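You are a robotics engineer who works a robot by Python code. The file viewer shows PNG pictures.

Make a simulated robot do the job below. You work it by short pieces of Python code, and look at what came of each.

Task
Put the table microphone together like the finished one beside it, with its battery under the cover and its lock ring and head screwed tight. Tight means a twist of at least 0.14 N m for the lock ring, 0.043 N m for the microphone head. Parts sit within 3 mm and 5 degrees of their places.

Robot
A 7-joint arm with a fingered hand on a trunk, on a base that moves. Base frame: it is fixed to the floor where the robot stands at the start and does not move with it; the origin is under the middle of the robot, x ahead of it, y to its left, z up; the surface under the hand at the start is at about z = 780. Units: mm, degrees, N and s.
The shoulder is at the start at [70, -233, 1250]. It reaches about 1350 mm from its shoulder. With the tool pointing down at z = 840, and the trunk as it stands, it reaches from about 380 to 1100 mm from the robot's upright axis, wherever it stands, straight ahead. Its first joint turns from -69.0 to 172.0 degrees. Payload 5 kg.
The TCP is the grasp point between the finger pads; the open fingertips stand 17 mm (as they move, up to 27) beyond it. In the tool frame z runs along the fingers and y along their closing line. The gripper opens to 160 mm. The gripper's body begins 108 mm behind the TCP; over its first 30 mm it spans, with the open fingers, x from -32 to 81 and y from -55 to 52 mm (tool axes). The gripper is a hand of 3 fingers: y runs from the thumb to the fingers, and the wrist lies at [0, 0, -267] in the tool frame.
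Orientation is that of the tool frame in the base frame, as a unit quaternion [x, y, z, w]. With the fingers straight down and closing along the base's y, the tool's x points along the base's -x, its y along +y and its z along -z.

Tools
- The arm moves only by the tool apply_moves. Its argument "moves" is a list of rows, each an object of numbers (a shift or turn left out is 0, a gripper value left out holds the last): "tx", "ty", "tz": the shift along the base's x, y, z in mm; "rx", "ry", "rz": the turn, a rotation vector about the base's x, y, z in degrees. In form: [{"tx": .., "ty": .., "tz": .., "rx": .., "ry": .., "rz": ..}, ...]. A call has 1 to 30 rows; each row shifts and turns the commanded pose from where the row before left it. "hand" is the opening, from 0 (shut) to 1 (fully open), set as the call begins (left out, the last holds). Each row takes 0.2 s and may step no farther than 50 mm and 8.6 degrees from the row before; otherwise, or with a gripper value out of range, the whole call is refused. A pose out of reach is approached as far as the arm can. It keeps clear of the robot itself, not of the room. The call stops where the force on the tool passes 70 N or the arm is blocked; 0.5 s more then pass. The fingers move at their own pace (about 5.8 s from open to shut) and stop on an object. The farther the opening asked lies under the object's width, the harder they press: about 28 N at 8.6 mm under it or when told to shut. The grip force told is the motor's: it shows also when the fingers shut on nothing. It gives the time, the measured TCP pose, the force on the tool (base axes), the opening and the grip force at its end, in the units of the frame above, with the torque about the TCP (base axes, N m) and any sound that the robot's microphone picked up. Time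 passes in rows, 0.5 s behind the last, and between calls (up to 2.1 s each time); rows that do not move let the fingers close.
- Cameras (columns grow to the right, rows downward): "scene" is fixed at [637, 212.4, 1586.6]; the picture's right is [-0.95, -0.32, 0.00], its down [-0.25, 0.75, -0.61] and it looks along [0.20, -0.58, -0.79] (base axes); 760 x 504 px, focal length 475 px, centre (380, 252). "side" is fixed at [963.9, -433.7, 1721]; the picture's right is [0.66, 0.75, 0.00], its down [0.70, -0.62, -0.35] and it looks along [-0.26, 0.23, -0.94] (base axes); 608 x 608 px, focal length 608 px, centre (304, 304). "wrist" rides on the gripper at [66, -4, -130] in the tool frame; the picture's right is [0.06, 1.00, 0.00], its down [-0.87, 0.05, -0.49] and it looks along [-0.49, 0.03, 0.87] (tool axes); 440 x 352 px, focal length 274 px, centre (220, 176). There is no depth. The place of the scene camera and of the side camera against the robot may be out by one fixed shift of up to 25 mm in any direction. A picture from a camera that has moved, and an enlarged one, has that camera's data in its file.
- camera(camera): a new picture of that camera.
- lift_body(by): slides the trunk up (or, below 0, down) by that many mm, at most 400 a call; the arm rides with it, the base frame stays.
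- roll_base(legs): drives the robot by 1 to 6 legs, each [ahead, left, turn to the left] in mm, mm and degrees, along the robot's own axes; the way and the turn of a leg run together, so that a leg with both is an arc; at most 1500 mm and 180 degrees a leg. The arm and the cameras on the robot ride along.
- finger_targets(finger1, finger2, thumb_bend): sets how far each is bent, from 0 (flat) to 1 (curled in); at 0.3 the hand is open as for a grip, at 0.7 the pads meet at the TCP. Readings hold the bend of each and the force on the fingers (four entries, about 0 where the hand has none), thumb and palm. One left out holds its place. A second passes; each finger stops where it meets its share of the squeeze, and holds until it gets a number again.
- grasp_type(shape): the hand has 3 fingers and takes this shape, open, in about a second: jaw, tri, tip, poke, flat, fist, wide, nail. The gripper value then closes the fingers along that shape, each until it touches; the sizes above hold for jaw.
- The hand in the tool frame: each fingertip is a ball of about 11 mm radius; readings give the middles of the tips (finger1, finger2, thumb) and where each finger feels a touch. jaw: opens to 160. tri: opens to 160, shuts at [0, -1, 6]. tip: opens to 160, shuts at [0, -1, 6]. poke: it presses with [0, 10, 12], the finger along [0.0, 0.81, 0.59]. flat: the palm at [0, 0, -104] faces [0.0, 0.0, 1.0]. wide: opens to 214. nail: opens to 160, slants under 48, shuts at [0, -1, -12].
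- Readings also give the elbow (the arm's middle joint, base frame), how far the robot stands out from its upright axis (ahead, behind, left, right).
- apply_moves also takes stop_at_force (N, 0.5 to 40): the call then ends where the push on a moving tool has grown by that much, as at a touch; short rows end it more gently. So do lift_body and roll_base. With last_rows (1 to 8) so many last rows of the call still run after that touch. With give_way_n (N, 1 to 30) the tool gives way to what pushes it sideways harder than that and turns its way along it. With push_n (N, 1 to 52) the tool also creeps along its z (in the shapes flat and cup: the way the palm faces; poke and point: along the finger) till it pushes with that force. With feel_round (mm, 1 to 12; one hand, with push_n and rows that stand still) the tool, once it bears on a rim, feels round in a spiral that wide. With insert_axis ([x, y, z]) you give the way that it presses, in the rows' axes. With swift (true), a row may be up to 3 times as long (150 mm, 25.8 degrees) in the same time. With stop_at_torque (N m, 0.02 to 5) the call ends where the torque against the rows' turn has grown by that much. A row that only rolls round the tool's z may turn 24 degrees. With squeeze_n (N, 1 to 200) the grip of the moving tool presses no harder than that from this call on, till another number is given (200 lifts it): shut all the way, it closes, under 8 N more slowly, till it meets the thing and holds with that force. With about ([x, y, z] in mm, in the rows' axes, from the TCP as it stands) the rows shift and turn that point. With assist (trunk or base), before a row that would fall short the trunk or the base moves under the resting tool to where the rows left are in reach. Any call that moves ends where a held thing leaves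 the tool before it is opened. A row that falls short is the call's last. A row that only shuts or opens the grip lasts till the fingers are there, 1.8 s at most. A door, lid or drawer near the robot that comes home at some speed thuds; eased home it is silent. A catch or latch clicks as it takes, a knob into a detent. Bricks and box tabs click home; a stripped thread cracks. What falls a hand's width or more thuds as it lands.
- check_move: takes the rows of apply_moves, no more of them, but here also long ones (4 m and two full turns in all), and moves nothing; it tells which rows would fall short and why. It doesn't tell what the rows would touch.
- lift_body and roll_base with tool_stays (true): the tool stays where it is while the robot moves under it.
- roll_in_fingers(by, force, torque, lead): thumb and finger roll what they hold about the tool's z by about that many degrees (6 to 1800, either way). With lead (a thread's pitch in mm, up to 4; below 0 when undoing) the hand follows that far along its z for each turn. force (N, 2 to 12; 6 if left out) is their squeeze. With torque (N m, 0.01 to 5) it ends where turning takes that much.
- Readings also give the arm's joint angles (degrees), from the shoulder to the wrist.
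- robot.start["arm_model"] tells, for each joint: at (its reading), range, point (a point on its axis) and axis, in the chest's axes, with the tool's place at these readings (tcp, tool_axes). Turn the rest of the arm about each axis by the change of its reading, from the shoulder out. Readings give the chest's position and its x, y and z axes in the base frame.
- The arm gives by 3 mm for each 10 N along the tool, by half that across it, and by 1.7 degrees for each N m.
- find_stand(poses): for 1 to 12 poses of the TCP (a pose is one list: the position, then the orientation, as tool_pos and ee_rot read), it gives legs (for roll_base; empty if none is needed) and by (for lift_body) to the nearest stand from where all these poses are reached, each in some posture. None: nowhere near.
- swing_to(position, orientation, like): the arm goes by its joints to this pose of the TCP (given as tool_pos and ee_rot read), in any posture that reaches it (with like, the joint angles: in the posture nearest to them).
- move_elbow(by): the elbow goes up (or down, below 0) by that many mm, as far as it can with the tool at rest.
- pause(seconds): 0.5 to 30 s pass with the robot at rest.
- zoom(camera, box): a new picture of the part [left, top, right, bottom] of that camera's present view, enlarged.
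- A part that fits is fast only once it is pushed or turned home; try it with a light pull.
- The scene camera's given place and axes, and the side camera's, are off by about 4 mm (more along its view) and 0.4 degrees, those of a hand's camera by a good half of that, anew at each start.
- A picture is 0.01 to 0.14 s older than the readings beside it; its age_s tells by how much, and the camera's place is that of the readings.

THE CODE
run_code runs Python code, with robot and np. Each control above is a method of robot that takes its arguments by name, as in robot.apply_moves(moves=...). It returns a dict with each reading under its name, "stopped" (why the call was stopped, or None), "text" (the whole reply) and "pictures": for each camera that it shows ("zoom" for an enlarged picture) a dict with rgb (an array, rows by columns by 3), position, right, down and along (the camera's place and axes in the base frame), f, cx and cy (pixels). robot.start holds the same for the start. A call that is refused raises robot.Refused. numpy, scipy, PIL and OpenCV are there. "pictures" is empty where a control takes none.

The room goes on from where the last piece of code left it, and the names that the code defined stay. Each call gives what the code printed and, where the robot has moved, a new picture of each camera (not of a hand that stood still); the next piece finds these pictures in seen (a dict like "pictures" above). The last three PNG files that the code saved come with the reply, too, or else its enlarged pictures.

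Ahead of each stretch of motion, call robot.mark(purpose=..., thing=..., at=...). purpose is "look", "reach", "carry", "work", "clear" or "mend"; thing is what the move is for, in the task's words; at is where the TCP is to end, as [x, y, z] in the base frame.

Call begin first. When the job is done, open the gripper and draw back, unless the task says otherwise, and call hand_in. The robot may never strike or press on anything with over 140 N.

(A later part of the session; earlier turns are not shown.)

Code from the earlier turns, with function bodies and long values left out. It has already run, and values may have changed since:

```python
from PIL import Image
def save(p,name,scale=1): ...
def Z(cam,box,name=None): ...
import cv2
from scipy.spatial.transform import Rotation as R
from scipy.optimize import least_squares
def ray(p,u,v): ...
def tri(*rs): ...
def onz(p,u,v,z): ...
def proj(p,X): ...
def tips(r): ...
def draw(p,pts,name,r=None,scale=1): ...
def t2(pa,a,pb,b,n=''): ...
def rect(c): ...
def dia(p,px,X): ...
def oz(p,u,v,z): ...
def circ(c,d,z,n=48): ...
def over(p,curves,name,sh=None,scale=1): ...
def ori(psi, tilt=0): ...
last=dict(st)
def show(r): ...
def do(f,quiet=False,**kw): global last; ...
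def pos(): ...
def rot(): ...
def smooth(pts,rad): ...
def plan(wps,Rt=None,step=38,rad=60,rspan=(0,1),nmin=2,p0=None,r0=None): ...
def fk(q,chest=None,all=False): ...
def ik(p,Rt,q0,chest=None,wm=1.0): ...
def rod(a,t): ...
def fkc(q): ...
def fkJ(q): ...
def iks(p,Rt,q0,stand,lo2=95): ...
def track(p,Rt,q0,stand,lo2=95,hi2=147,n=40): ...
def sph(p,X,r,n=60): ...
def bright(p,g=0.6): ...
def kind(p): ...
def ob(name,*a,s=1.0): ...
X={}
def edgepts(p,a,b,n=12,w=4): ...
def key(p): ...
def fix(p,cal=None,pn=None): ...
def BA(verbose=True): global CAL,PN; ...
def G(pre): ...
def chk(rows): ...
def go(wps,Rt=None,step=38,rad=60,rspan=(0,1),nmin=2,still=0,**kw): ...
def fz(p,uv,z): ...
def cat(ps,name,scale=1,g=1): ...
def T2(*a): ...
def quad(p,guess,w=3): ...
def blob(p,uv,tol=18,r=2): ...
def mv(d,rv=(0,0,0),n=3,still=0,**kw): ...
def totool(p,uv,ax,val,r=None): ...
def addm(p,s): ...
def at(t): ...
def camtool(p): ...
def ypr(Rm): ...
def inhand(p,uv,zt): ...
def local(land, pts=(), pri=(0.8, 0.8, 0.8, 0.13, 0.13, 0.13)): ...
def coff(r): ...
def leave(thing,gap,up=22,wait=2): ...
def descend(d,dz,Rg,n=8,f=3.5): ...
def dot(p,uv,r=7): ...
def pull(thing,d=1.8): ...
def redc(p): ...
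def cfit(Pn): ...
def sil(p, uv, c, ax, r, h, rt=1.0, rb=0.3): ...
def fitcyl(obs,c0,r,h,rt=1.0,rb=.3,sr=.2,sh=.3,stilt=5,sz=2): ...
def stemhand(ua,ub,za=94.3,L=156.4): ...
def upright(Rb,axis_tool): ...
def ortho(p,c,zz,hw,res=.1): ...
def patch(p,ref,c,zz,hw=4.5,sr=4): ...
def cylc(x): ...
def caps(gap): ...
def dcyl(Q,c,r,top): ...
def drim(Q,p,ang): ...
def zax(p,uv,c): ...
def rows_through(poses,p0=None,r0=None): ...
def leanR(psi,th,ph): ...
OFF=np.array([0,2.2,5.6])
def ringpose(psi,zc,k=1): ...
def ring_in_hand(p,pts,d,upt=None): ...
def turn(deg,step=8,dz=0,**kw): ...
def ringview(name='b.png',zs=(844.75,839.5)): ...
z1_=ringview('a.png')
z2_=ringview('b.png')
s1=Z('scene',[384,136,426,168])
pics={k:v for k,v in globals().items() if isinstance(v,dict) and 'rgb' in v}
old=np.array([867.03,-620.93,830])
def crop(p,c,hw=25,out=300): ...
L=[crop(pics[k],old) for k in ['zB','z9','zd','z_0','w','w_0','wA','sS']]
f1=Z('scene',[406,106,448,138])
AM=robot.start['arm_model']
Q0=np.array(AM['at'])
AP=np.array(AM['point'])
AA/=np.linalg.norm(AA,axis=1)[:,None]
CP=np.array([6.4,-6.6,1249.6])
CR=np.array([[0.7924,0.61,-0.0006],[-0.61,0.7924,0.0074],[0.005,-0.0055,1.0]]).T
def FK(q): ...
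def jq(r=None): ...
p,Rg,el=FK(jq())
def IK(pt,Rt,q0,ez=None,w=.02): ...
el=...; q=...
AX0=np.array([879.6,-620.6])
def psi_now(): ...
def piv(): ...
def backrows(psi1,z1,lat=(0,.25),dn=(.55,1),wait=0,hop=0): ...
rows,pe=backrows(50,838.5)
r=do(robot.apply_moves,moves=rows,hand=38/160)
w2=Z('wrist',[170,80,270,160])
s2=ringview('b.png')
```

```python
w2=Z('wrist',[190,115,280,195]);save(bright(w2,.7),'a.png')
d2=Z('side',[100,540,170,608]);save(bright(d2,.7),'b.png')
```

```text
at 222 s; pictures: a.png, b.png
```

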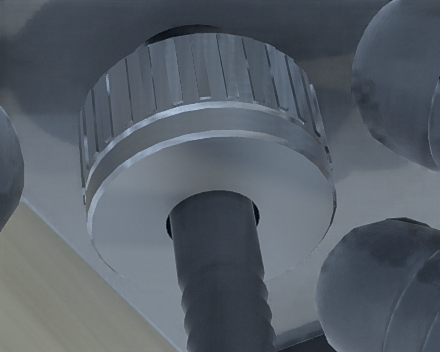

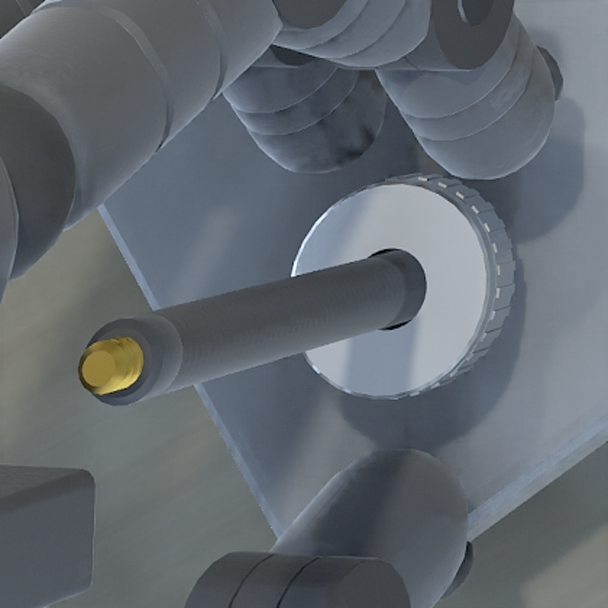

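```python
rc=cfit([fz(d2,uv,845) for uv in [(293,275),(320,215),(380,184),(440,196),(480,245),(488,290),(470,355),(420,393),(370,397),(320,372)]])
T2(d2,(390,290),s2,(312,196))
c,n,res=ring_in_hand(w2,[(88,225),(100,182),(140,150),(200,131),(260,134),(310,158),(335,200),(325,238),(105,268)],27.8)
h=(c-OFF)@n;print(c,res,'top above pivot',h,'lateral',rot().apply(c-OFF))
print(fz(w2,(213,222),845))
```

```text
circle [ 878.92 -621.58] d 29.81 res [-0.1   0.55  0.11 -0.3  -0.4  -0.12  0.67  0.24 -0.3  -0.38]
[ 878.9  -621.38  845.39] [0.05, 0.05]
[  2.84   2.76 -10.21] [-0.39  0.11  0.17  0.2  -0.06 -0.31 -0.05  0.21  0.09] top above pivot 13.563088446612177 lateral [-4.63 -7.29 13.56]
[ 876.72 -622.    845.  ]
at 222 s; pictures: none, as the robot has not moved
```

```python
def simq(q,a0,a1,pr=30):
    for psi in np.arange(a0,a1-1,-10):
        q,el=IK(*ringpose(psi,838),q)
        if (psi-a0)%pr==0: print(psi,np.round(q),round(el[2]))
    return q
simq(np.array([37.3,114.6,-82.6,82.5,-29.9,39.5,-21.3]),48,-132,20);print()
simq(jq(),50,-130)
robot.mark(purpose='reach',thing='lock ring',at=[float(v) for v in pos()])
r=do(robot.apply_moves,moves=[dict(tz=0)]*4,hand=0,squeeze_n=15,give_way_n=3)
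print(piv())
```

```text
48 [ 36. 113. -81.  79. -31.  41. -22.] 1398
28 [ 45. 115. -86.  86. -30.  30.  -3.] 1397
8 [ 50. 117. -88.  92. -31.  18.  16.] 1394
-12 [ 53. 118. -87.  96. -35.   6.  36.] 1389
-32 [ 54. 117. -85.  99. -42.  -4.  56.] 1379
-52 [ 54. 114. -82.  99. -52. -11.  78.] 1364
-72 [ 54. 110. -79.  97. -64. -14.  99.] 1343
-92 [ 55. 105. -75.  91. -75. -15. 119.] 1317
-112 [ 55. 100. -72.  84. -85. -13. 137.] 1291
-132 [ 56.  95. -70.  75. -94. -11. 151.] 1266

50 [  2. 116. -75.  80.   9.  45.   1.] 1462
20 [ 10. 119. -79.  89.   3.  28.  24.] 1485
-10 [ 14. 121. -77.  97.  -7.  12.  49.] 1498
-40 [ 15. 120. -71. 101. -23.  -0.  78.] 1492
-70 [ 14. 116. -61.  99. -43.  -5. 107.] 1462
-100 [ 12. 109. -49.  91. -64.  -3. 133.] 1408
-130 [ 10. 101. -37.  78. -83.  -1. 153.] 1333
t 223.5 pos [878.9, -624.0, 841.8] ypr [ 48.47 -21.89   7.07] F [0.7, 0.7, 0.2] T [-0.03, -0.04, 0.01] gap 21.0 grip 14.5 stop None
  tips [[14.6, 20.9, 6.1], [-15.4, 21.1, 5.2], [0.0, -21.0, 3.9]] ff [6.5, 6.8, 0.1, 0.0, 13.1, 0.1] q [2.0, 116.9, -75.7, 81.2, 9.2, 44.5, 1.2]
   mean force : [0.74, 0.74, 0.03]
   touch : [[11.5, 13.7, 6.6], [-12.3, 14.0, 4.3], [1.7, -11.5, 5.3]]
   joints allow a turn about the tool's z of : [210.0, -210.0]
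[ 878.06 -620.62  836.89]
at 224 s; pictures: scene, wrist, side
```

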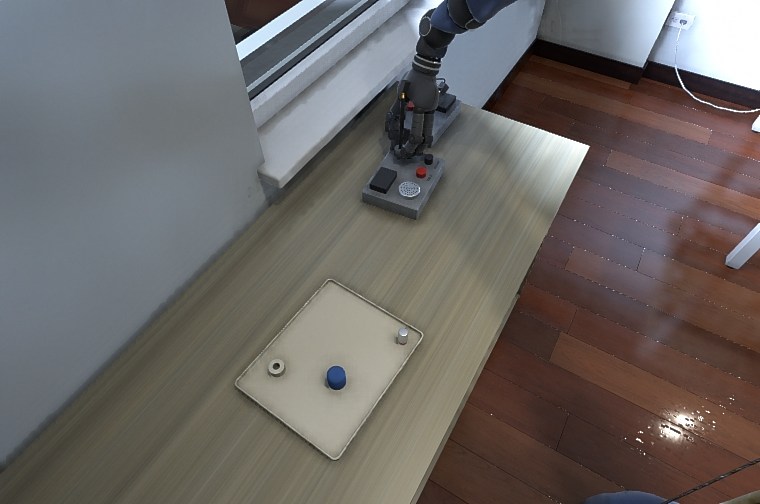

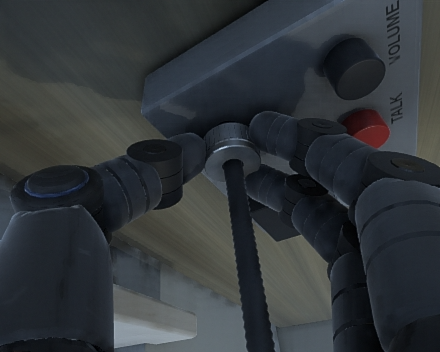

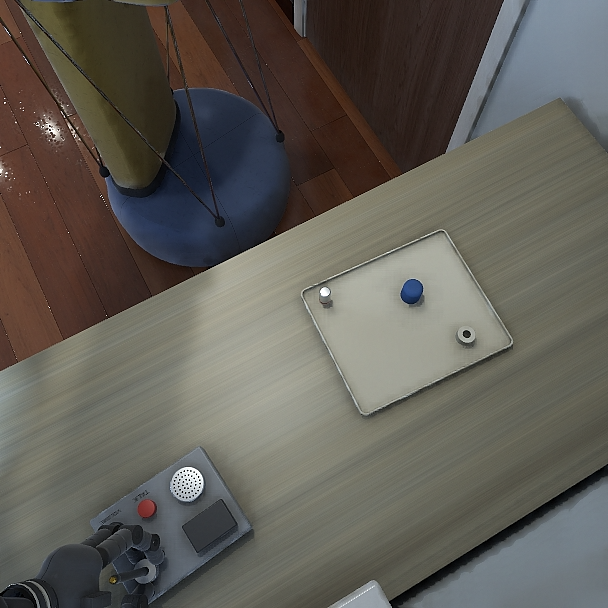

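```python
AX0=piv()[:2].copy()
robot.mark(purpose='work',thing='lock ring',at=[float(v) for v in ringpose(-100,836.5)[0]])
try:
    r=turn(-150,give_way_n=3,stop_at_torque=.17,push_n=3,insert_axis=[0,0,-1])
    print(r['text'][:300]);print(psi_now(),piv())
    s3=ringview('b.png')
except robot.Refused as e: print('refused',e)
```

```text
t 227.8 pos [875.0, -618.0, 840.2] ypr [-101.09  -21.89    6.87] F [0.2, 0.5, 1.0] T [0.02, 0.01, 0.07] gap 21.5 grip 14.6 stop None
  tips [[14.6, 20.9, 6.1], [-15.9, 19.6, 6.3], [0.0, -21.0, 3.9]] ff [7.9, 7.3, 0.0, 0.0, 14.5, 0.0] q [16.6, 109.1, -52.1, 92.5, -65.0, -4.0, 132.8]
   touch : [[11.3, 13.8, 6.7], [-12.3, 12.5, 4.7], [2.4, -11.9, 4.3]]
   joints allow a turn about the tool's z of : [40.0, -350.0]
time_s: 227.8
tool_pos: [875.0, -618.0, 840.2]
ee_rot: [0.75, 0.632, -0.109, 0.166]
wrist_force: [0.2, 0.5, 1.0]
torque: [0.02, 0.01, 0.07]
finger_gap: 21.5
finger_force: 14.6
shape: jaw
bend: [0.65, 0.65, 0.65]
finger forces: [7.9, 7.3, 0.0, 0.0, 14.5, 0.0]
fingertips: [[14.6, 20.9, 6.1], [-15.9, 1
-99.77843799109178 [ 877.42 -620.49  835.29]
at 228 s; pictures: scene, wrist, side, b.png
```

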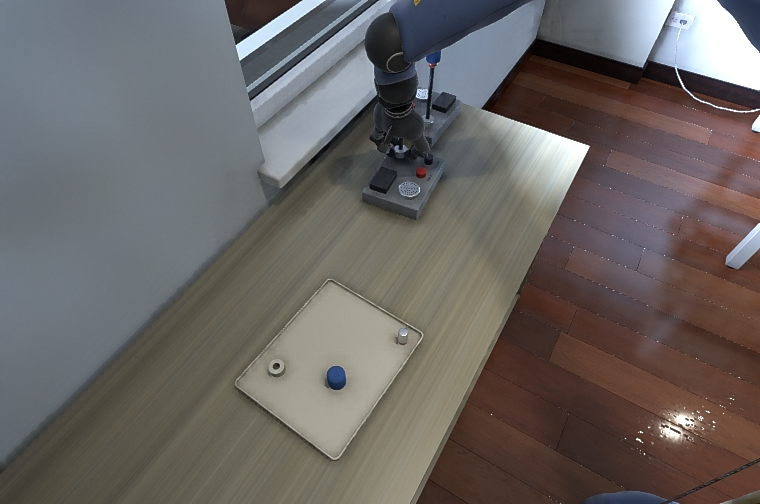

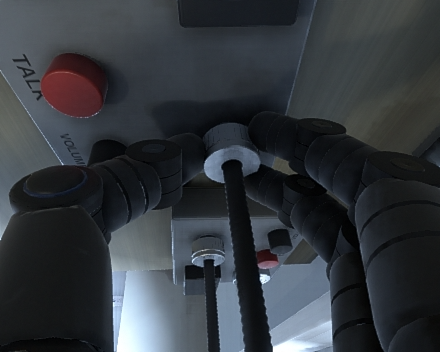

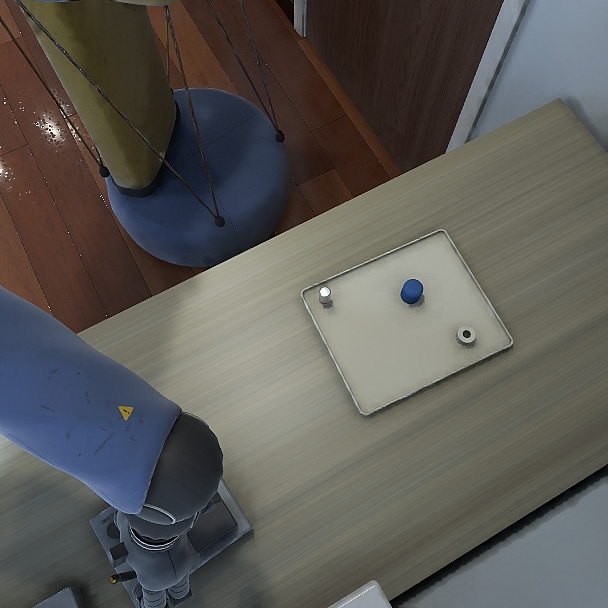

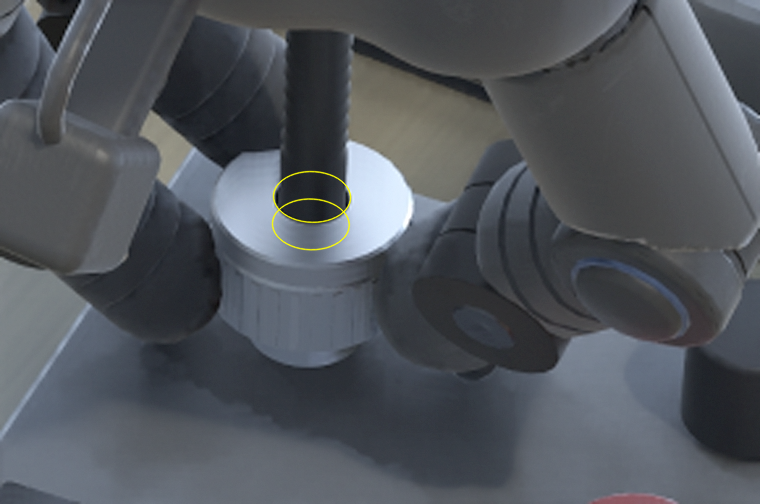

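```python
def side_by(ps,box,name,k=3):
    Image.fromarray(np.hstack([cv2.resize(bright(p,.8)['rgb'][box[1]:box[3],box[0]:box[2]],None,fx=k,fy=k,interpolation=cv2.INTER_CUBIC) for p in ps])).save(name)
side_by([s1,s2,s3],(200,120,360,380),'a.png')
def holeedge(p,x0=304,x1=320,y0=205,y1=262):
    g=p['rgb'][y0:y1,x0:x1].astype(float).mean((1,2));d=np.diff(g);i=d.argmax();w=np.clip(d[max(i-4,0):i+5],0,None);return y0+.5+(w*np.arange(max(i-4,0),max(i-4,0)+len(w))).sum()/w.sum()
print([round(holeedge(p,y1=240),2) for p in (s1,s2,s3)])
w3=Z('wrist',[175,222,245,278]);save(bright(w3,.7),'b.png')
```

```text
[np.float64(221.39), np.float64(221.26), np.float64(223.55)]
at 228 s; pictures: a.png, b.png
```

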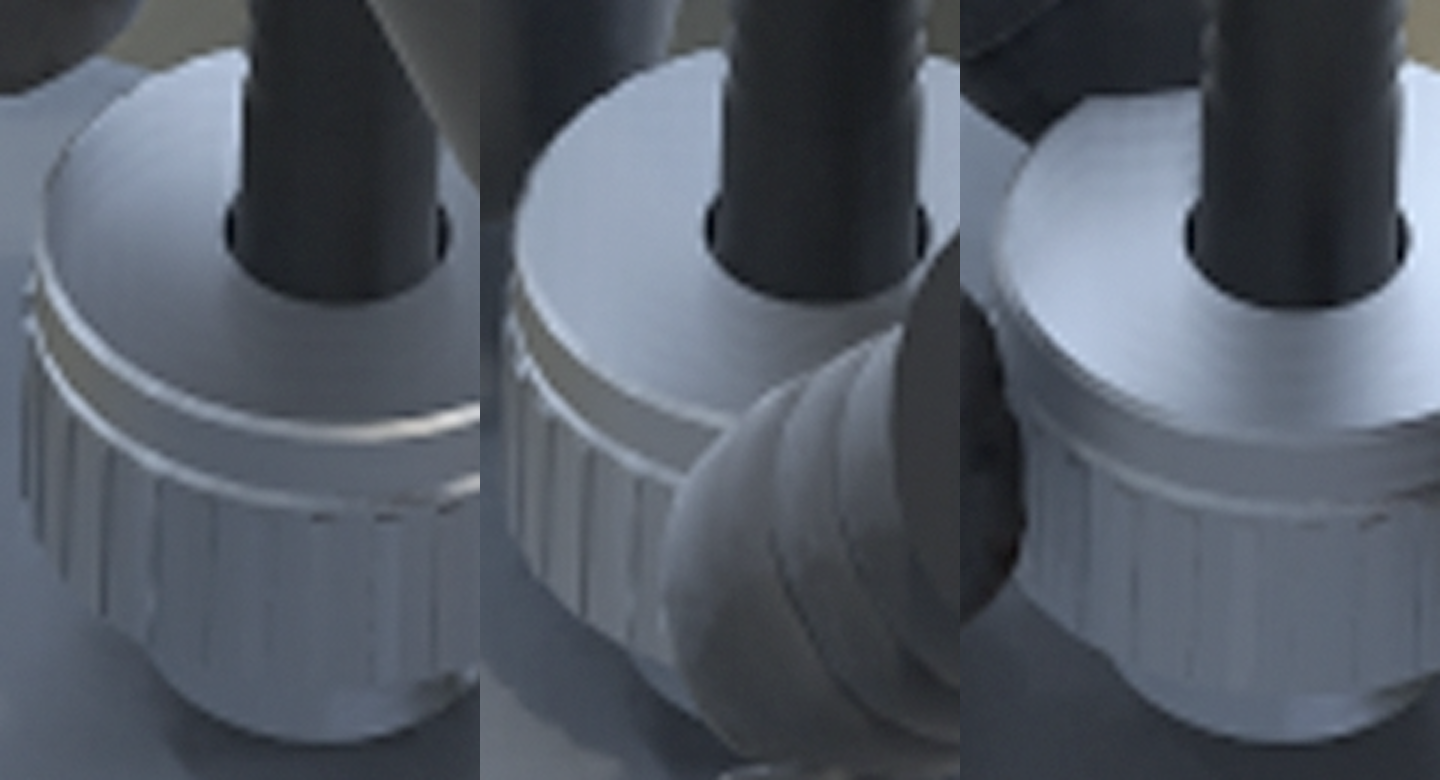

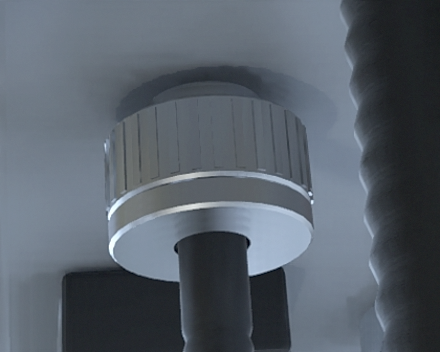

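```python
xf=T2(f1,(389,188),w3,(212,246))
print('top front',zax(w3,(212,203),xf), 'scene',zax(f1,(389,188),(850.6,-761)))
o=fix(w3)['position'];dirn=(o-xf)[:2];dirn/=np.linalg.norm(dirn)
for nm,uv,rr in [('socket foot',(204,81),9),('ring bottom',(206,97),15.3),('ring top',(211,206),14.4),('hole',(212,231),5.75)]:
    print(nm,zax(w3,uv,xf[:2]+dirn*rr))
o=fix(s3)['position'];c=X['socket'];dirn=(o-c)[:2];dirn/=np.linalg.norm(dirn)
for nm,uv,rr in [('socket foot',(305,367),9),('ring bottom',(305,350),15.3),('ring top',(310,265),14.4),('hole',(312,223.5),5.75)]:
    print(nm,zax(s3,uv,c[:2]+dirn*rr))
dirn=(o-xf)[:2];dirn/=np.linalg.norm(dirn)
for nm,uv,rr in [('ring bottom',(380,336),15.3),('ring top',(385,251),14.4),('hole',(388,212),5.75)]:
    print(nm,zax(f1,uv,xf[:2]+dirn*rr))
```

```text
[ 849.75 -759.19  839.91] [1.29, 1.29]
top front (np.float64(832.39), 0.59) scene (np.float64(839.7), 0.37)
socket foot (np.float64(816.72), 0.66)
ring bottom (np.float64(822.4), 0.49)
ring top (np.float64(838.73), 0.72)
hole (np.float64(838.98), 0.82)
socket foot (np.float64(819.4), 0.02)
ring bottom (np.float64(828.25), 0.09)
ring top (np.float64(843.9), 0.12)
hole (np.float64(844.46), 0.15)
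ring bottom (np.float64(824.09), 0.04)
ring top (np.float64(839.81), 0.52)
hole (np.float64(840.81), 0.63)
at 228 s; pictures: none, as the robot has not moved
```

```python
BIAS=np.array([0,0,1.2])
def back(z=836.6,psi=50):
    global AX0
    keep=AX0.copy();AX0=keep+BIAS[:2]
    rows,pe=backrows(psi,z+BIAS[2],lat=(0,1),dn=(0,.3),wait=0,hop=2.5);AX0=keep
    rows=[dict(tz=0)]*2+rows;chk(rows)
    robot.mark(purpose='reach',thing='lock ring',at=[float(v) for v in pe])
    r=do(robot.apply_moves,moves=rows,hand=33/160,quiet=True);print('back',round(psi_now(),1),piv(),'err',piv()-np.r_[AX0,z],r['wrist_force'],r['finger forces'],jq(),r['stopped']);return r
def stroke(end=-110,push=3,tq=.17,sq=15):
    robot.mark(purpose='work',thing='lock ring',at=[float(v) for v in ringpose(end,piv()[2]-.5)[0]])
    deg=end-psi_now();n=int(np.ceil(abs(deg)/8.2));ab=rot().apply(OFF)
    r=do(robot.apply_moves,moves=[dict(tz=0)]*3+[dict(rz=deg/n)]*n,about=[float(a) for a in ab],hand=0,squeeze_n=sq,give_way_n=3,stop_at_torque=tq,push_n=push,insert_axis=[0,0,-1])
    z=ringview('b.png');print(round(psi_now(),1),piv(),'edge',round(holeedge(z),2));return z
r=back()
assert np.abs(piv()-np.r_[AX0,836.6]).max()<2.2 and not r['stopped']
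q=simq(jq(),50,-110,160);assert q[4]>-77
s4=stroke()
```

```text
back 50.1 [ 878.13 -620.41  838.21] err [0.07 0.21 1.61] [0.1, 0.1, 0.2] [0.0, 0.0, 0.1, 0.0, 0.0, 0.0] [  4.5 116.6 -75.9  81.1   6.   45.1  -0.8] None
50 [  4. 116. -75.  80.   6.  45.  -1.] 1460
-110 [ 15. 106. -47.  88. -72.  -3. 140.] 1376
t 239.5 pos [876.1, -617.4, 841.0] ypr [-111.74  -21.73    7.24] F [-2.4, 1.3, 2.4] T [0.06, -0.01, 0.02] gap 21.2 grip 14.7 stop None
  tips [[14.7, 19.8, 5.8], [-14.9, 20.2, 7.0], [-0.2, -19.8, 3.1]] ff [7.4, 6.7, 0.0, 0.1, 14.6, 0.0] q [19.5, 105.8, -50.3, 88.8, -72.7, -4.1, 140.4]
   touch : [[9.7, 13.6, 7.1], [-9.6, 13.6, 4.5], [0.9, -11.2, 5.7]]
   joints allow a turn about the tool's z of : [30.0, -360.0]
-110.3 [ 878.06 -620.29  836.1 ] edge 225.73
at 239 s; pictures: scene, wrist, side, b.png
```

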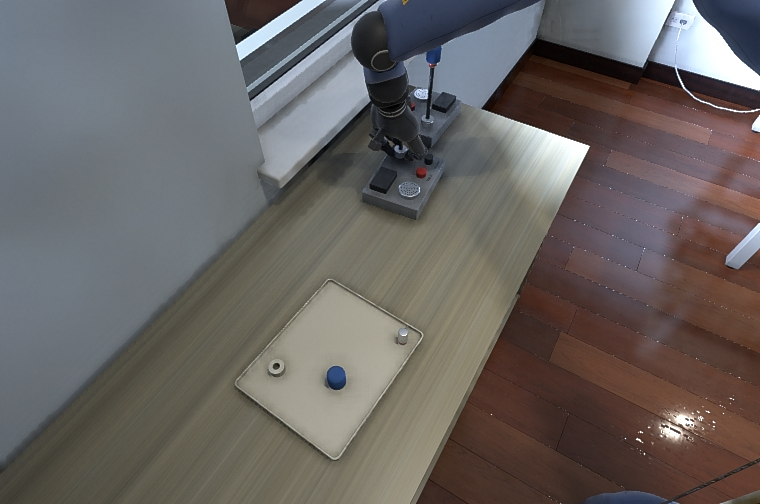

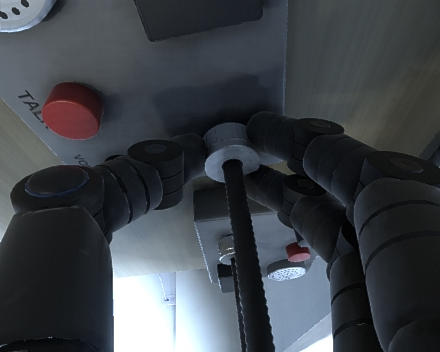

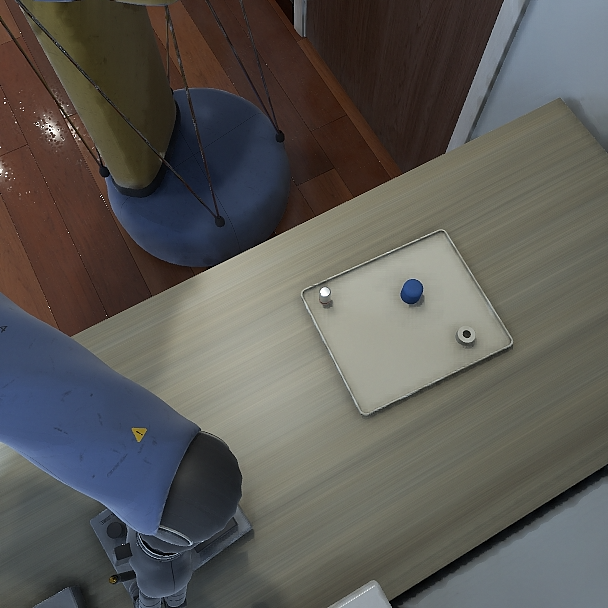

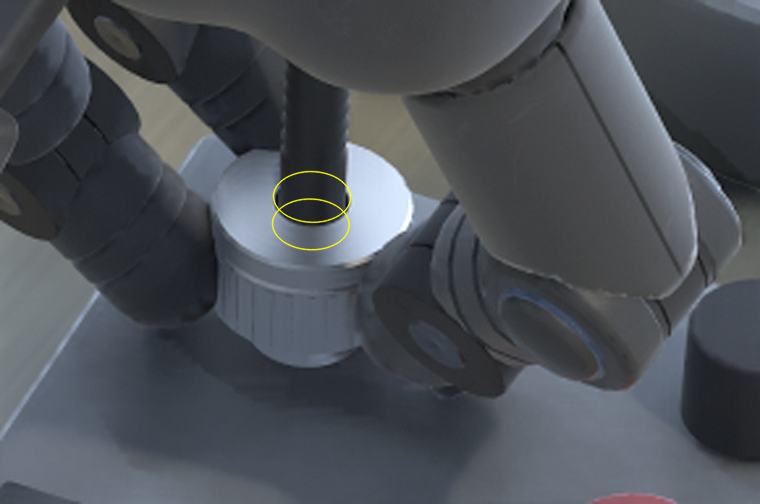

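```python
BIAS=np.array([0,0,-.2])
BB=[385,170,445,222];bref=Z('scene',BB)
def baseshift():
    z=Z('scene',BB);g=lambda p:cv2.Laplacian(cv2.GaussianBlur(np.log(p['rgb'].astype('float32').mean(2)+10),(0,0),2),cv2.CV_32F)
    u=proj(fix(bref),fz(seen['scene'],(410,190),830)).astype(int);A=g(bref)[u[1]-60:u[1]+90,u[0]-100:u[0]+100]
    m=cv2.matchTemplate(g(z),A,cv2.TM_CCOEFF_NORMED);_,v,_,l=cv2.minMaxLoc(m);d=np.array(l)-[u[0]-100,u[1]-60]
    return fz(bref,u+d,830)[:2]-fz(bref,u,830)[:2],round(v,2)
print(baseshift())
EDGE=[225.73]
def strokes(k,z=836.6,**kw):
    for i in range(k):
        r=back(z)
        if np.abs(piv()-np.r_[AX0,z]).max()>2.2 or r['stopped']: print('back off');return
        end=-110
        if simq(jq(),50,-110,1000)[4]<-76: end=-102
        s=stroke(end,**kw);EDGE.append(holeedge(s));d,v=baseshift();print('base',d,v)
        if last['stopped'] or np.linalg.norm(d)>2 or EDGE[-1]-EDGE[-2]<1.2 or last['finger_gap']<17.5: print('halt');return
strokes(3)
```

```text
(array([0., 0.]), 1.0)
back 50.4 [ 877.56 -623.03  836.49] err [-0.49 -2.41 -0.11] [-1.3, -0.1, 3.1] [0.1, 0.1, 0.0, 0.0, 2.8, 0.0] [  7.3 116.3 -76.7  81.4   3.3  44.7  -3.1] None
back off
at 245 s; pictures: scene, wrist, side, 413_zoom.png, 414_zoom.png
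```

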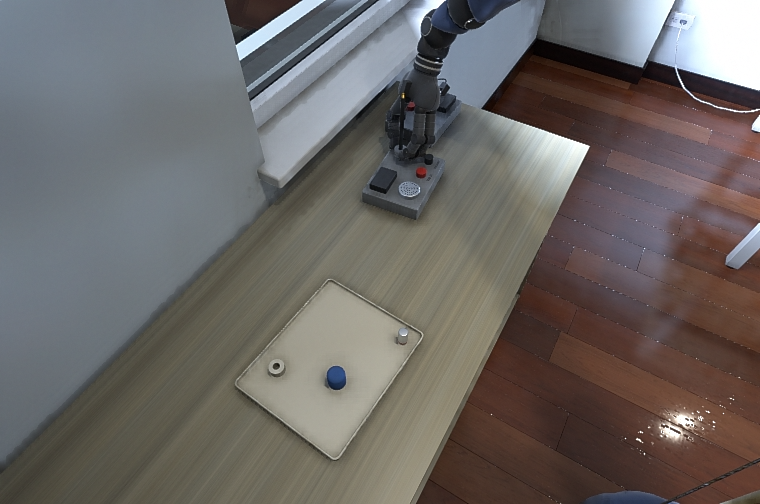

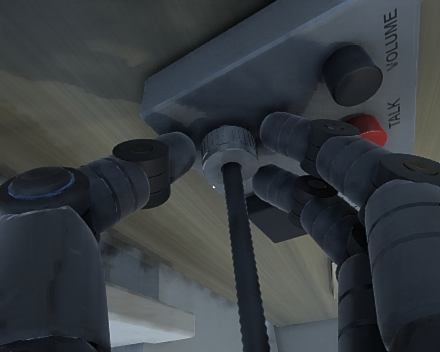

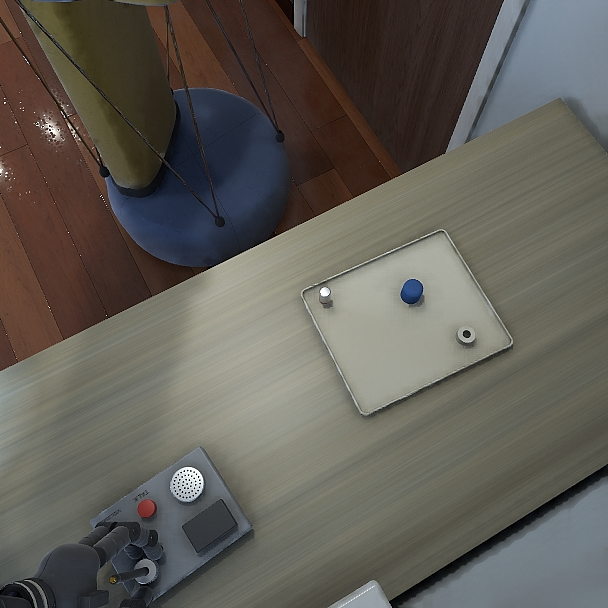

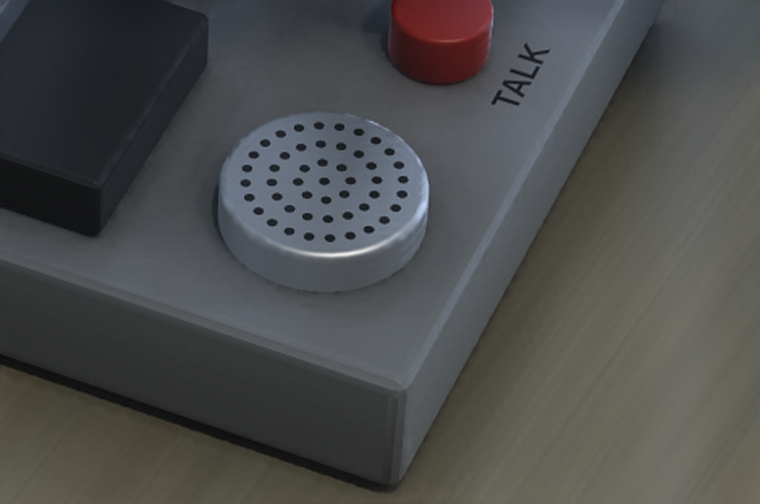

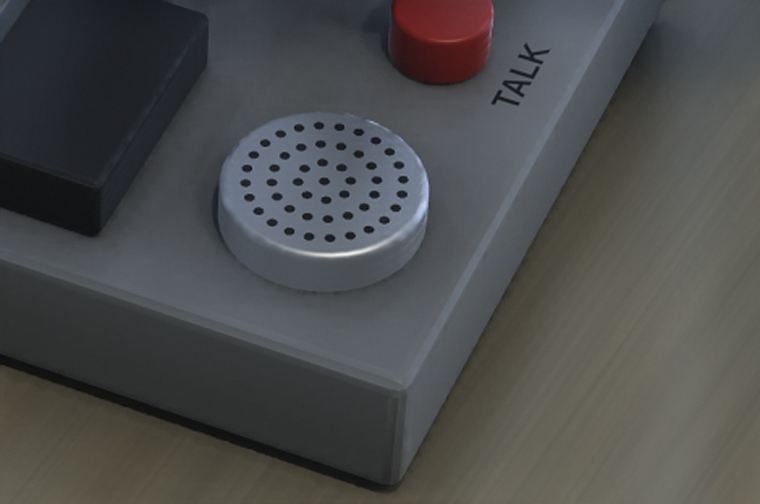

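```python
print(last['text'][:520])
for t in last.get('touch',[]):
    if t is not None: print(pos()+rot().apply(t))
print([pos()+rot().apply(t) for t in last['fingertips']]);print(baseshift());s=ringview('b.png');print(holeedge(s))
```

```text
time_s: 245.2
tool_pos: [878.4, -626.4, 841.4]
ee_rot: [-0.418, 0.886, 0.132, 0.151]
wrist_force: [-1.3, -0.1, 3.1]
torque: [-0.05, -0.02, -0.06]
finger_gap: 32.8
finger_force: 0.0
shape: jaw
bend: [0.62, 0.62, 0.62]
finger forces: [0.1, 0.1, 0.0, 0.0, 2.8, 0.0]
fingertips: [[15.0, 26.7, 5.3], [-15.2, 25.1, 6.3], [-0.3, -28.1, 5.0]]
touch: [-, -, [7.4, -30.7, 17.7]]
joint angles: [7.3, 116.3, -76.7, 81.4, 3.3, 44.7, -3.1]
elbow: [502.6, -567.3, 1466.7]
joints allow a turn about the tool's z of: [210.0, -210.0]
trun
[ 900.67 -644.11  819.02]
[array([ 849.32, -618.57,  833.73]), array([ 868.99, -598.02,  844.05]), array([ 901.3 , -641.69,  833.89])]
(array([0., 0.]), 0.99)
225.47851112816576
at 245 s; pictures: b.png
```

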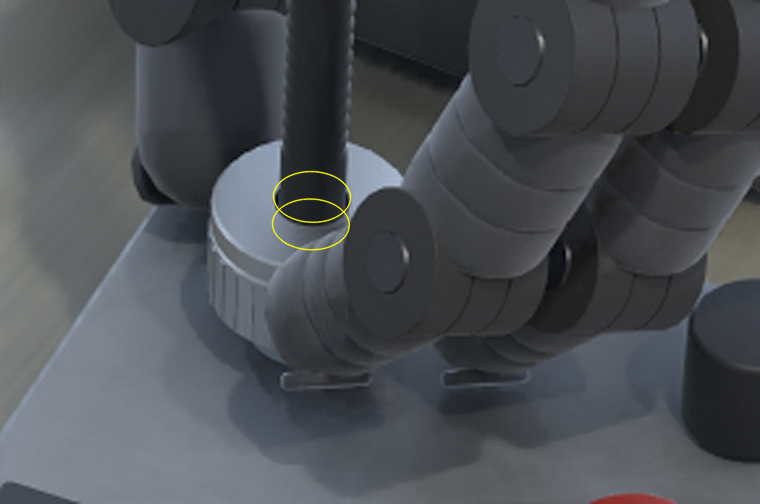

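```python
s=Z('scene',[365,75,465,170]);save(bright(s,.55),'a.png')
d=Z('side',[50,520,170,608]);save(bright(d,.6),'b.png')
```

```text
at 245 s; pictures: a.png, b.png
```

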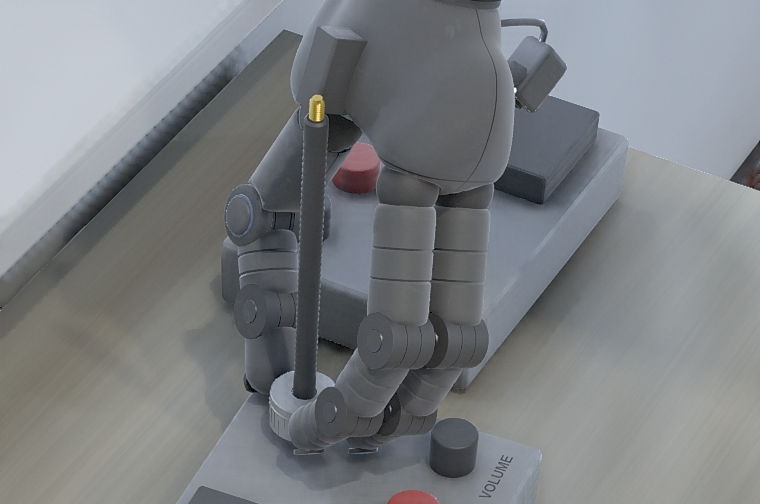

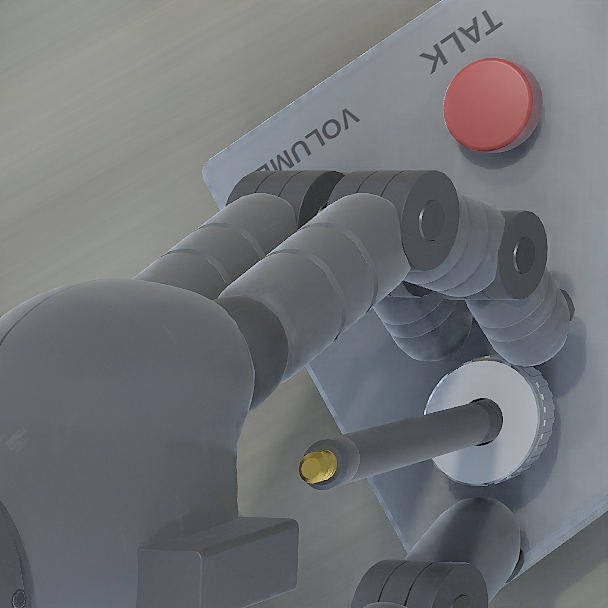

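```python
TH=20
def LR(psi): return leanR(psi,TH,6.5)
def ringpose(psi,zc,k=1):
    Rg=LR(psi);return np.r_[AX0,zc]-Rg.apply(OFF),Rg
def psi_now(): return (rot()*LR(0).inv()).as_euler('zyx',degrees=True)[0]
def back(z=838,psi=50):
    p0=piv();a0=psi_now();n=int(np.ceil(abs(psi-a0)/8.2))+1
    w=np.ones(n);w[0]=w[-1]=.5;u=np.cumsum(w)/w.sum();E=(rot()*LR(a0).inv()).as_rotvec()
    sm=lambda t,ab:(lambda s:s*s*(3-2*s))(np.clip((t-ab[0])/(ab[1]-ab[0]),0,1))
    zh=z+2.5;poses=[(pos()+[0,0,(zh-p0[2])*f],rot()) for f in (.3,.7)]
    for t in u:
        Rg=R.from_rotvec(E*(1-t))*LR(a0+(psi-a0)*t)
        poses.append((np.r_[p0[:2]+(AX0+[0,.8]-p0[:2])*sm(t,(0,1)),zh+(z+.4-zh)*sm(t,(.6,1))]-Rg.apply(OFF),Rg))
    rows=rows_through(poses);chk(rows)
    robot.mark(purpose='reach',thing='lock ring',at=[float(v) for v in poses[-1][0]])
    r=do(robot.apply_moves,moves=rows,hand=33/160,quiet=True);print('back',round(psi_now(),1),'err',piv()-np.r_[AX0,z],r['wrist_force'],r['finger forces'],jq(),r['stopped']);return r
def stroke(end=-110,push=3,tq=.17,sq=15,z=837.9):
    robot.mark(purpose='work',thing='lock ring',at=[float(v) for v in ringpose(end,z-1.5)[0]])
    a0=psi_now();deg=end-a0;n=int(np.ceil(abs(deg)/8.2));ab=rot().apply(OFF)
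    d=np.r_[AX0,z]-piv();rv=(LR(a0)*rot().inv()).as_rotvec(degrees=True)
    if np.linalg.norm(d)<.8: d*=0
    if np.linalg.norm(rv)<.8: rv*=0
    first=[dict(zip(['tx','ty','tz','rx','ry','rz'],map(float,np.r_[d,rv]))),dict(tz=0),dict(tz=0)]
    r=do(robot.apply_moves,moves=first+[dict(rz=deg/n)]*n,about=[float(a) for a in ab],hand=12.5/160,squeeze_n=sq,give_way_n=3,stop_at_torque=tq,push_n=push,insert_axis=[0,0,-1])
    s=ringview('b.png');print(round(psi_now(),1),piv(),'edge',round(holeedge(s),2));return s
s=stroke();EDGE.append(holeedge(s));print(baseshift())
```

```text
t 250.6 pos [876.9, -617.9, 841.0] ypr [-111.35  -20.14    6.85] F [-2.1, -1.3, 2.4] T [0.05, -0.01, 0.06] gap 21.6 grip 14.9 stop None
  tips [[14.9, 18.8, 5.8], [-14.3, 19.6, 5.3], [0.6, -22.5, 3.5]] ff [11.0, 6.9, 0.0, 0.0, 15.9, 0.0] q [22.0, 106.0, -52.5, 88.6, -71.7, -2.9, 139.1]
   touch : [[14.7, 13.7, 8.4], [-10.6, 13.2, 4.6], [1.1, -14.3, 6.9]]
   joints allow a turn about the tool's z of : [30.0, -360.0]
-110.2 [ 878.89 -620.64  836.03] edge 228.06
(array([0., 0.]), 1.0)
at 251 s; pictures: scene, wrist, side, b.png
```

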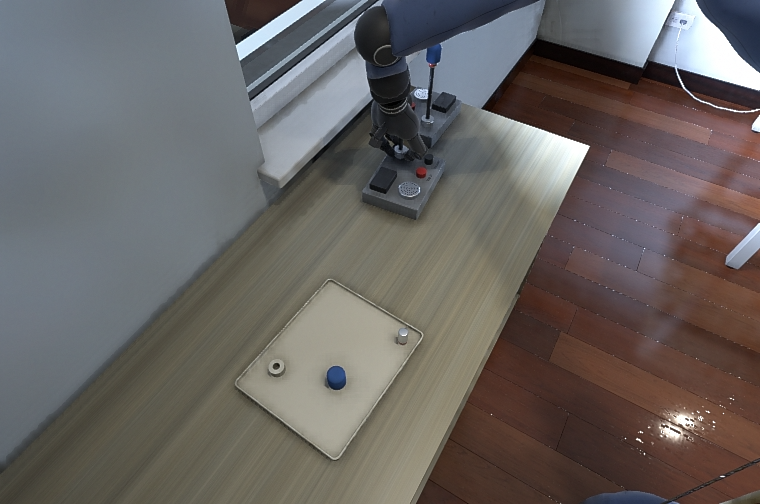

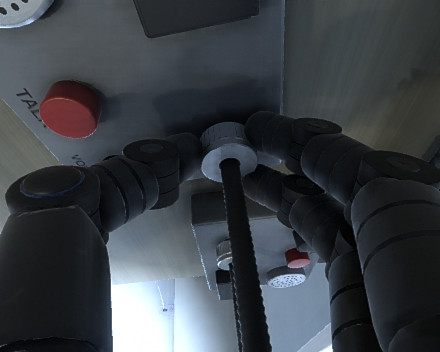

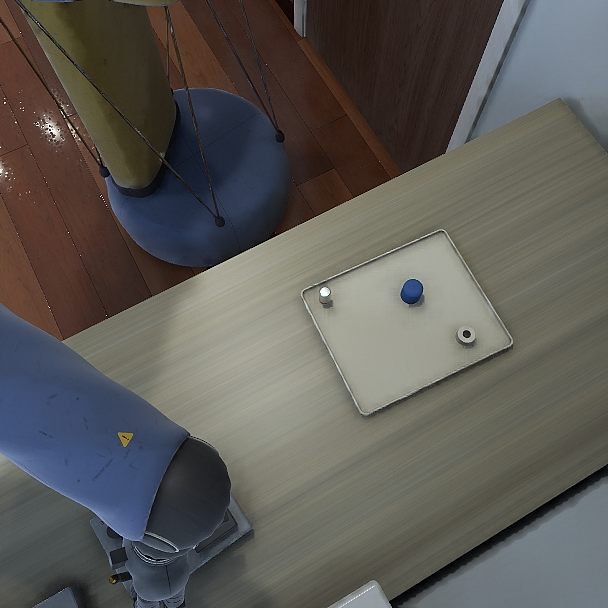

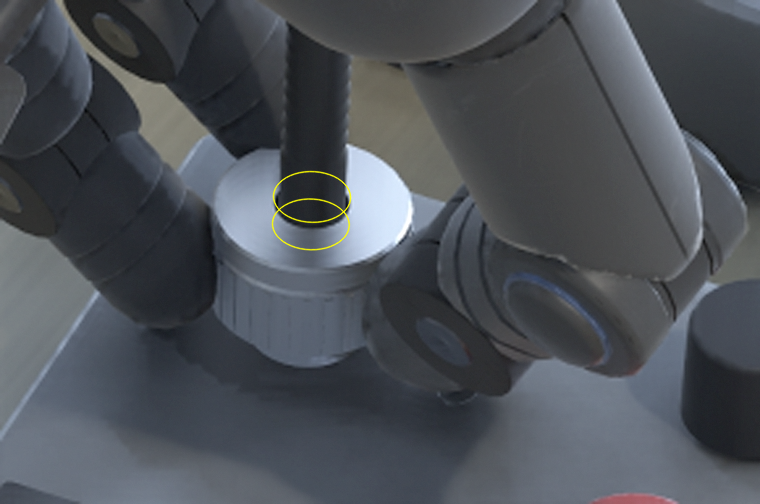

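```python
def stroke(end=-110,tq=.15,sq=9,z=838):
    robot.mark(purpose='work',thing='lock ring',at=[float(v) for v in ringpose(end,z-.5)[0]])
    a0=psi_now();deg=end-a0;n=int(np.ceil(abs(deg)/8.2));ab=rot().apply(OFF)
    d=np.r_[AX0,z]-piv()
    if np.linalg.norm(d)<.8: d*=0
    first=[dict(zip(['tx','ty','tz'],map(float,d))),dict(tz=0),dict(tz=0)]
    r=do(robot.apply_moves,moves=first+[dict(rz=deg/n)]*n,about=[float(a) for a in ab],hand=12.5/160,squeeze_n=sq,give_way_n=2.5,stop_at_torque=tq)
    s=ringview('b.png');print(round(psi_now(),1),piv(),'edge',round(holeedge(s),2));return s
def strokes(k,z=838,**kw):
    for i in range(k):
        r=back(z)
        if np.abs(piv()-np.r_[AX0,z]).max()>3 or r['stopped']: print('back off');return
        q=jq()
        for psi in np.arange(50,-111,-10): q,_=IK(*ringpose(psi,838),q)
        s=stroke(-110 if q[4]>-76 else -102,z=z,**kw);EDGE.append(holeedge(s));d,v=baseshift();print('base',d,v)
        if last['stopped'] or np.linalg.norm(d)>2 or EDGE[-1]-EDGE[-2]<1.4 or last['finger_gap']<17.5: print('halt');return
strokes(2)
```

```text
back 49.9 err [ 0.76 -0.34 -1.98] [-0.4, 0.9, -0.1] [0.0, 0.0, 0.1, 0.0, 0.5, 0.1] [  6.9 116.5 -74.2  81.6  -2.4  44.5  -4.9] None
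t 260.6 pos [876.0, -618.1, 842.3] ypr [-111.29  -19.82    7.19] F [1.4, -1.3, 0.5] T [-0.01, 0.01, 0.01] gap 17.5 grip 6.4 stop None
  tips [[15.2, 18.8, 7.4], [-15.3, 19.9, 6.6], [0.0, -21.1, 5.5]] ff [4.9, 3.0, 0.0, 0.0, 5.3, 0.0] q [24.8, 106.1, -54.2, 89.1, -72.0, -3.7, 139.0]
   touch : [[9.1, 13.6, 8.5], [-9.8, 13.2, 6.2], [0.2, -12.0, 6.1]]
   joints allow a turn about the tool's z of : [30.0, -360.0]
-110.0 [ 878.04 -620.82  837.33] edge 230.47
base [0. 0.] 1.0
back 50.0 err [0.67 0.77 0.23] [0.4, -0.8, 0.3] [0.1, 0.0, 0.0, 0.0, 0.0, 0.0] [  8.6 116.3 -74.2  81.5  -4.5  44.7  -6.4] None
t 270.9 pos [876.0, -617.9, 842.5] ypr [-111.5   -20.17    7.13] F [-0.7, 0.4, 0.3] T [0.0, -0.01, 0.02] gap 19.2 grip 9.1 stop None
  tips [[14.6, 20.1, 6.2], [-15.6, 19.2, 6.2], [0.1, -22.5, 4.9]] ff [5.9, 3.7, 0.1, 0.1, 8.3, 0.0] q [26.6, 105.5, -55.0, 88.7, -73.3, -4.4, 138.6]
   touch : [[10.4, 12.3, 6.7], [-9.0, 14.2, 6.9], [-0.3, -12.6, 6.0]]
   joints allow a turn about the tool's z of : [30.0, -360.0]
-110.2 [ 878.01 -620.65  837.54] edge 232.86
base [0. 0.] 1.0
at 271 s; pictures: scene, wrist, side, b.png
```

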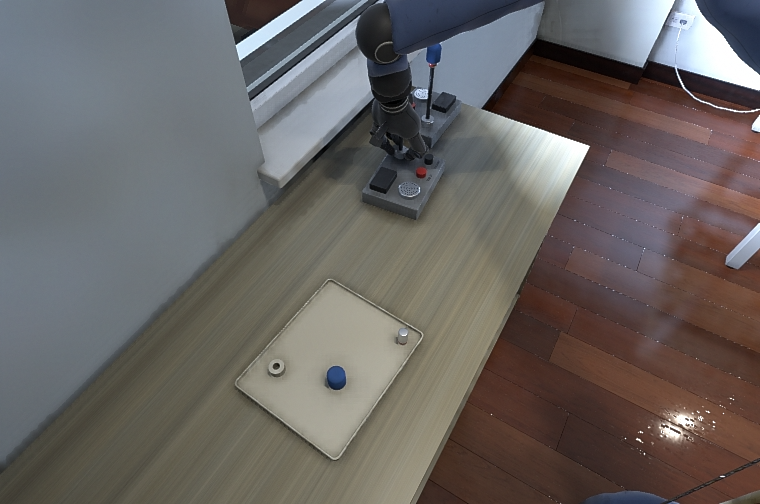

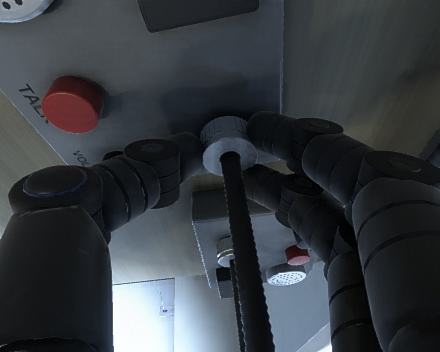

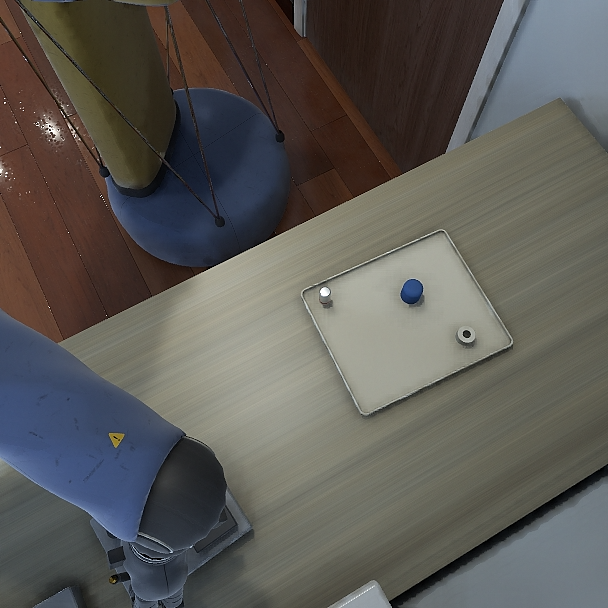

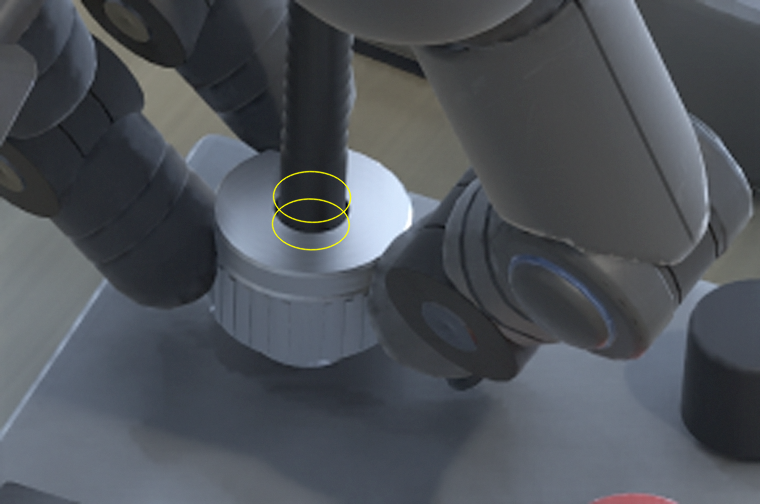

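```python
strokes(3)
```

```text
back 50.0 err [ 0.98 -0.34  0.12] [-1.7, 0.5, -0.4] [0.0, 0.0, 0.1, 0.1, 0.1, 0.0] [ 10.1 116.3 -74.7  81.6  -6.   44.5  -7.6] None
t 282.0 pos [876.3, -617.6, 843.7] ypr [-111.19  -19.47    7.27] F [-0.9, -0.6, -0.1] T [0.0, -0.02, 0.01] gap 18.8 grip 6.2 stop None
  tips [[14.2, 20.0, 5.8], [-14.1, 18.2, 7.0], [-0.1, -20.8, 5.6]] ff [2.8, 3.7, 0.1, 0.0, 5.5, 0.0] q [28.1, 105.6, -56.0, 88.8, -73.2, -4.2, 138.2]
   touch : [[8.7, 14.2, 7.6], [-9.0, 12.0, 7.9], [0.8, -11.5, 6.4]]
   joints allow a turn about the tool's z of : [30.0, -360.0]
-109.8 [ 878.36 -620.28  838.73] edge 235.24
base [0. 0.] 1.0
back 50.0 err [-1.9   0.77  0.92] [-0.4, 0.1, -0.5] [0.1, 0.0, 0.1, 0.1, 0.0, 0.0] [ 11.1 116.2 -75.2  81.9  -6.3  44.1  -7.9] None
t 292.9 pos [876.1, -619.4, 842.3] ypr [-111.14  -19.53    6.94] F [0.6, 0.0, 0.6] T [0.0, -0.04, -0.03] gap 20.7 grip 8.8 stop None
  tips [[14.8, 20.3, 6.6], [-14.6, 18.9, 6.5], [0.0, -21.6, 5.9]] ff [5.3, 3.7, 0.0, 0.0, 7.0, 0.1] q [28.8, 105.4, -56.4, 88.5, -73.6, -4.4, 137.8]
   touch : [[11.3, 11.9, 7.9], [-9.5, 13.2, 6.7], [0.4, -12.7, 5.6]]
   joints allow a turn about the tool's z of : [30.0, -360.0]
-109.9 [ 878.13 -622.08  837.31] edge 237.36
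base [0. 0.] 1.0
back 50.0 err [ 0.09  1.36 -0.18] [0.8, 0.5, 0.0] [0.1, 0.0, 0.1, 0.1, 0.0, 0.0] [ 11.4 116.2 -75.   81.8  -7.   44.3  -8.1] None
t 303.0 pos [875.7, -617.7, 843.6] ypr [-111.14  -19.99    7.2 ] F [1.2, 0.4, -0.2] T [-0.01, -0.02, 0.03] gap 19.8 grip 6.3 stop None
  tips [[14.7, 19.7, 6.6], [-15.0, 17.5, 6.6], [0.0, -21.7, 4.1]] ff [4.7, 3.1, 0.1, 0.0, 6.3, 0.1] q [29.4, 105.2, -56.5, 88.8, -74.3, -5.2, 138.2]
   touch : [[8.0, 14.1, 7.9], [-8.8, 11.5, 8.3], [1.1, -12.6, 5.7]]
   joints allow a turn about the tool's z of : [30.0, -360.0]
-109.8 [ 877.74 -620.42  838.64] edge 239.5
base [0. 0.] 1.0
at 303 s; pictures: scene, wrist, side, b.png
```

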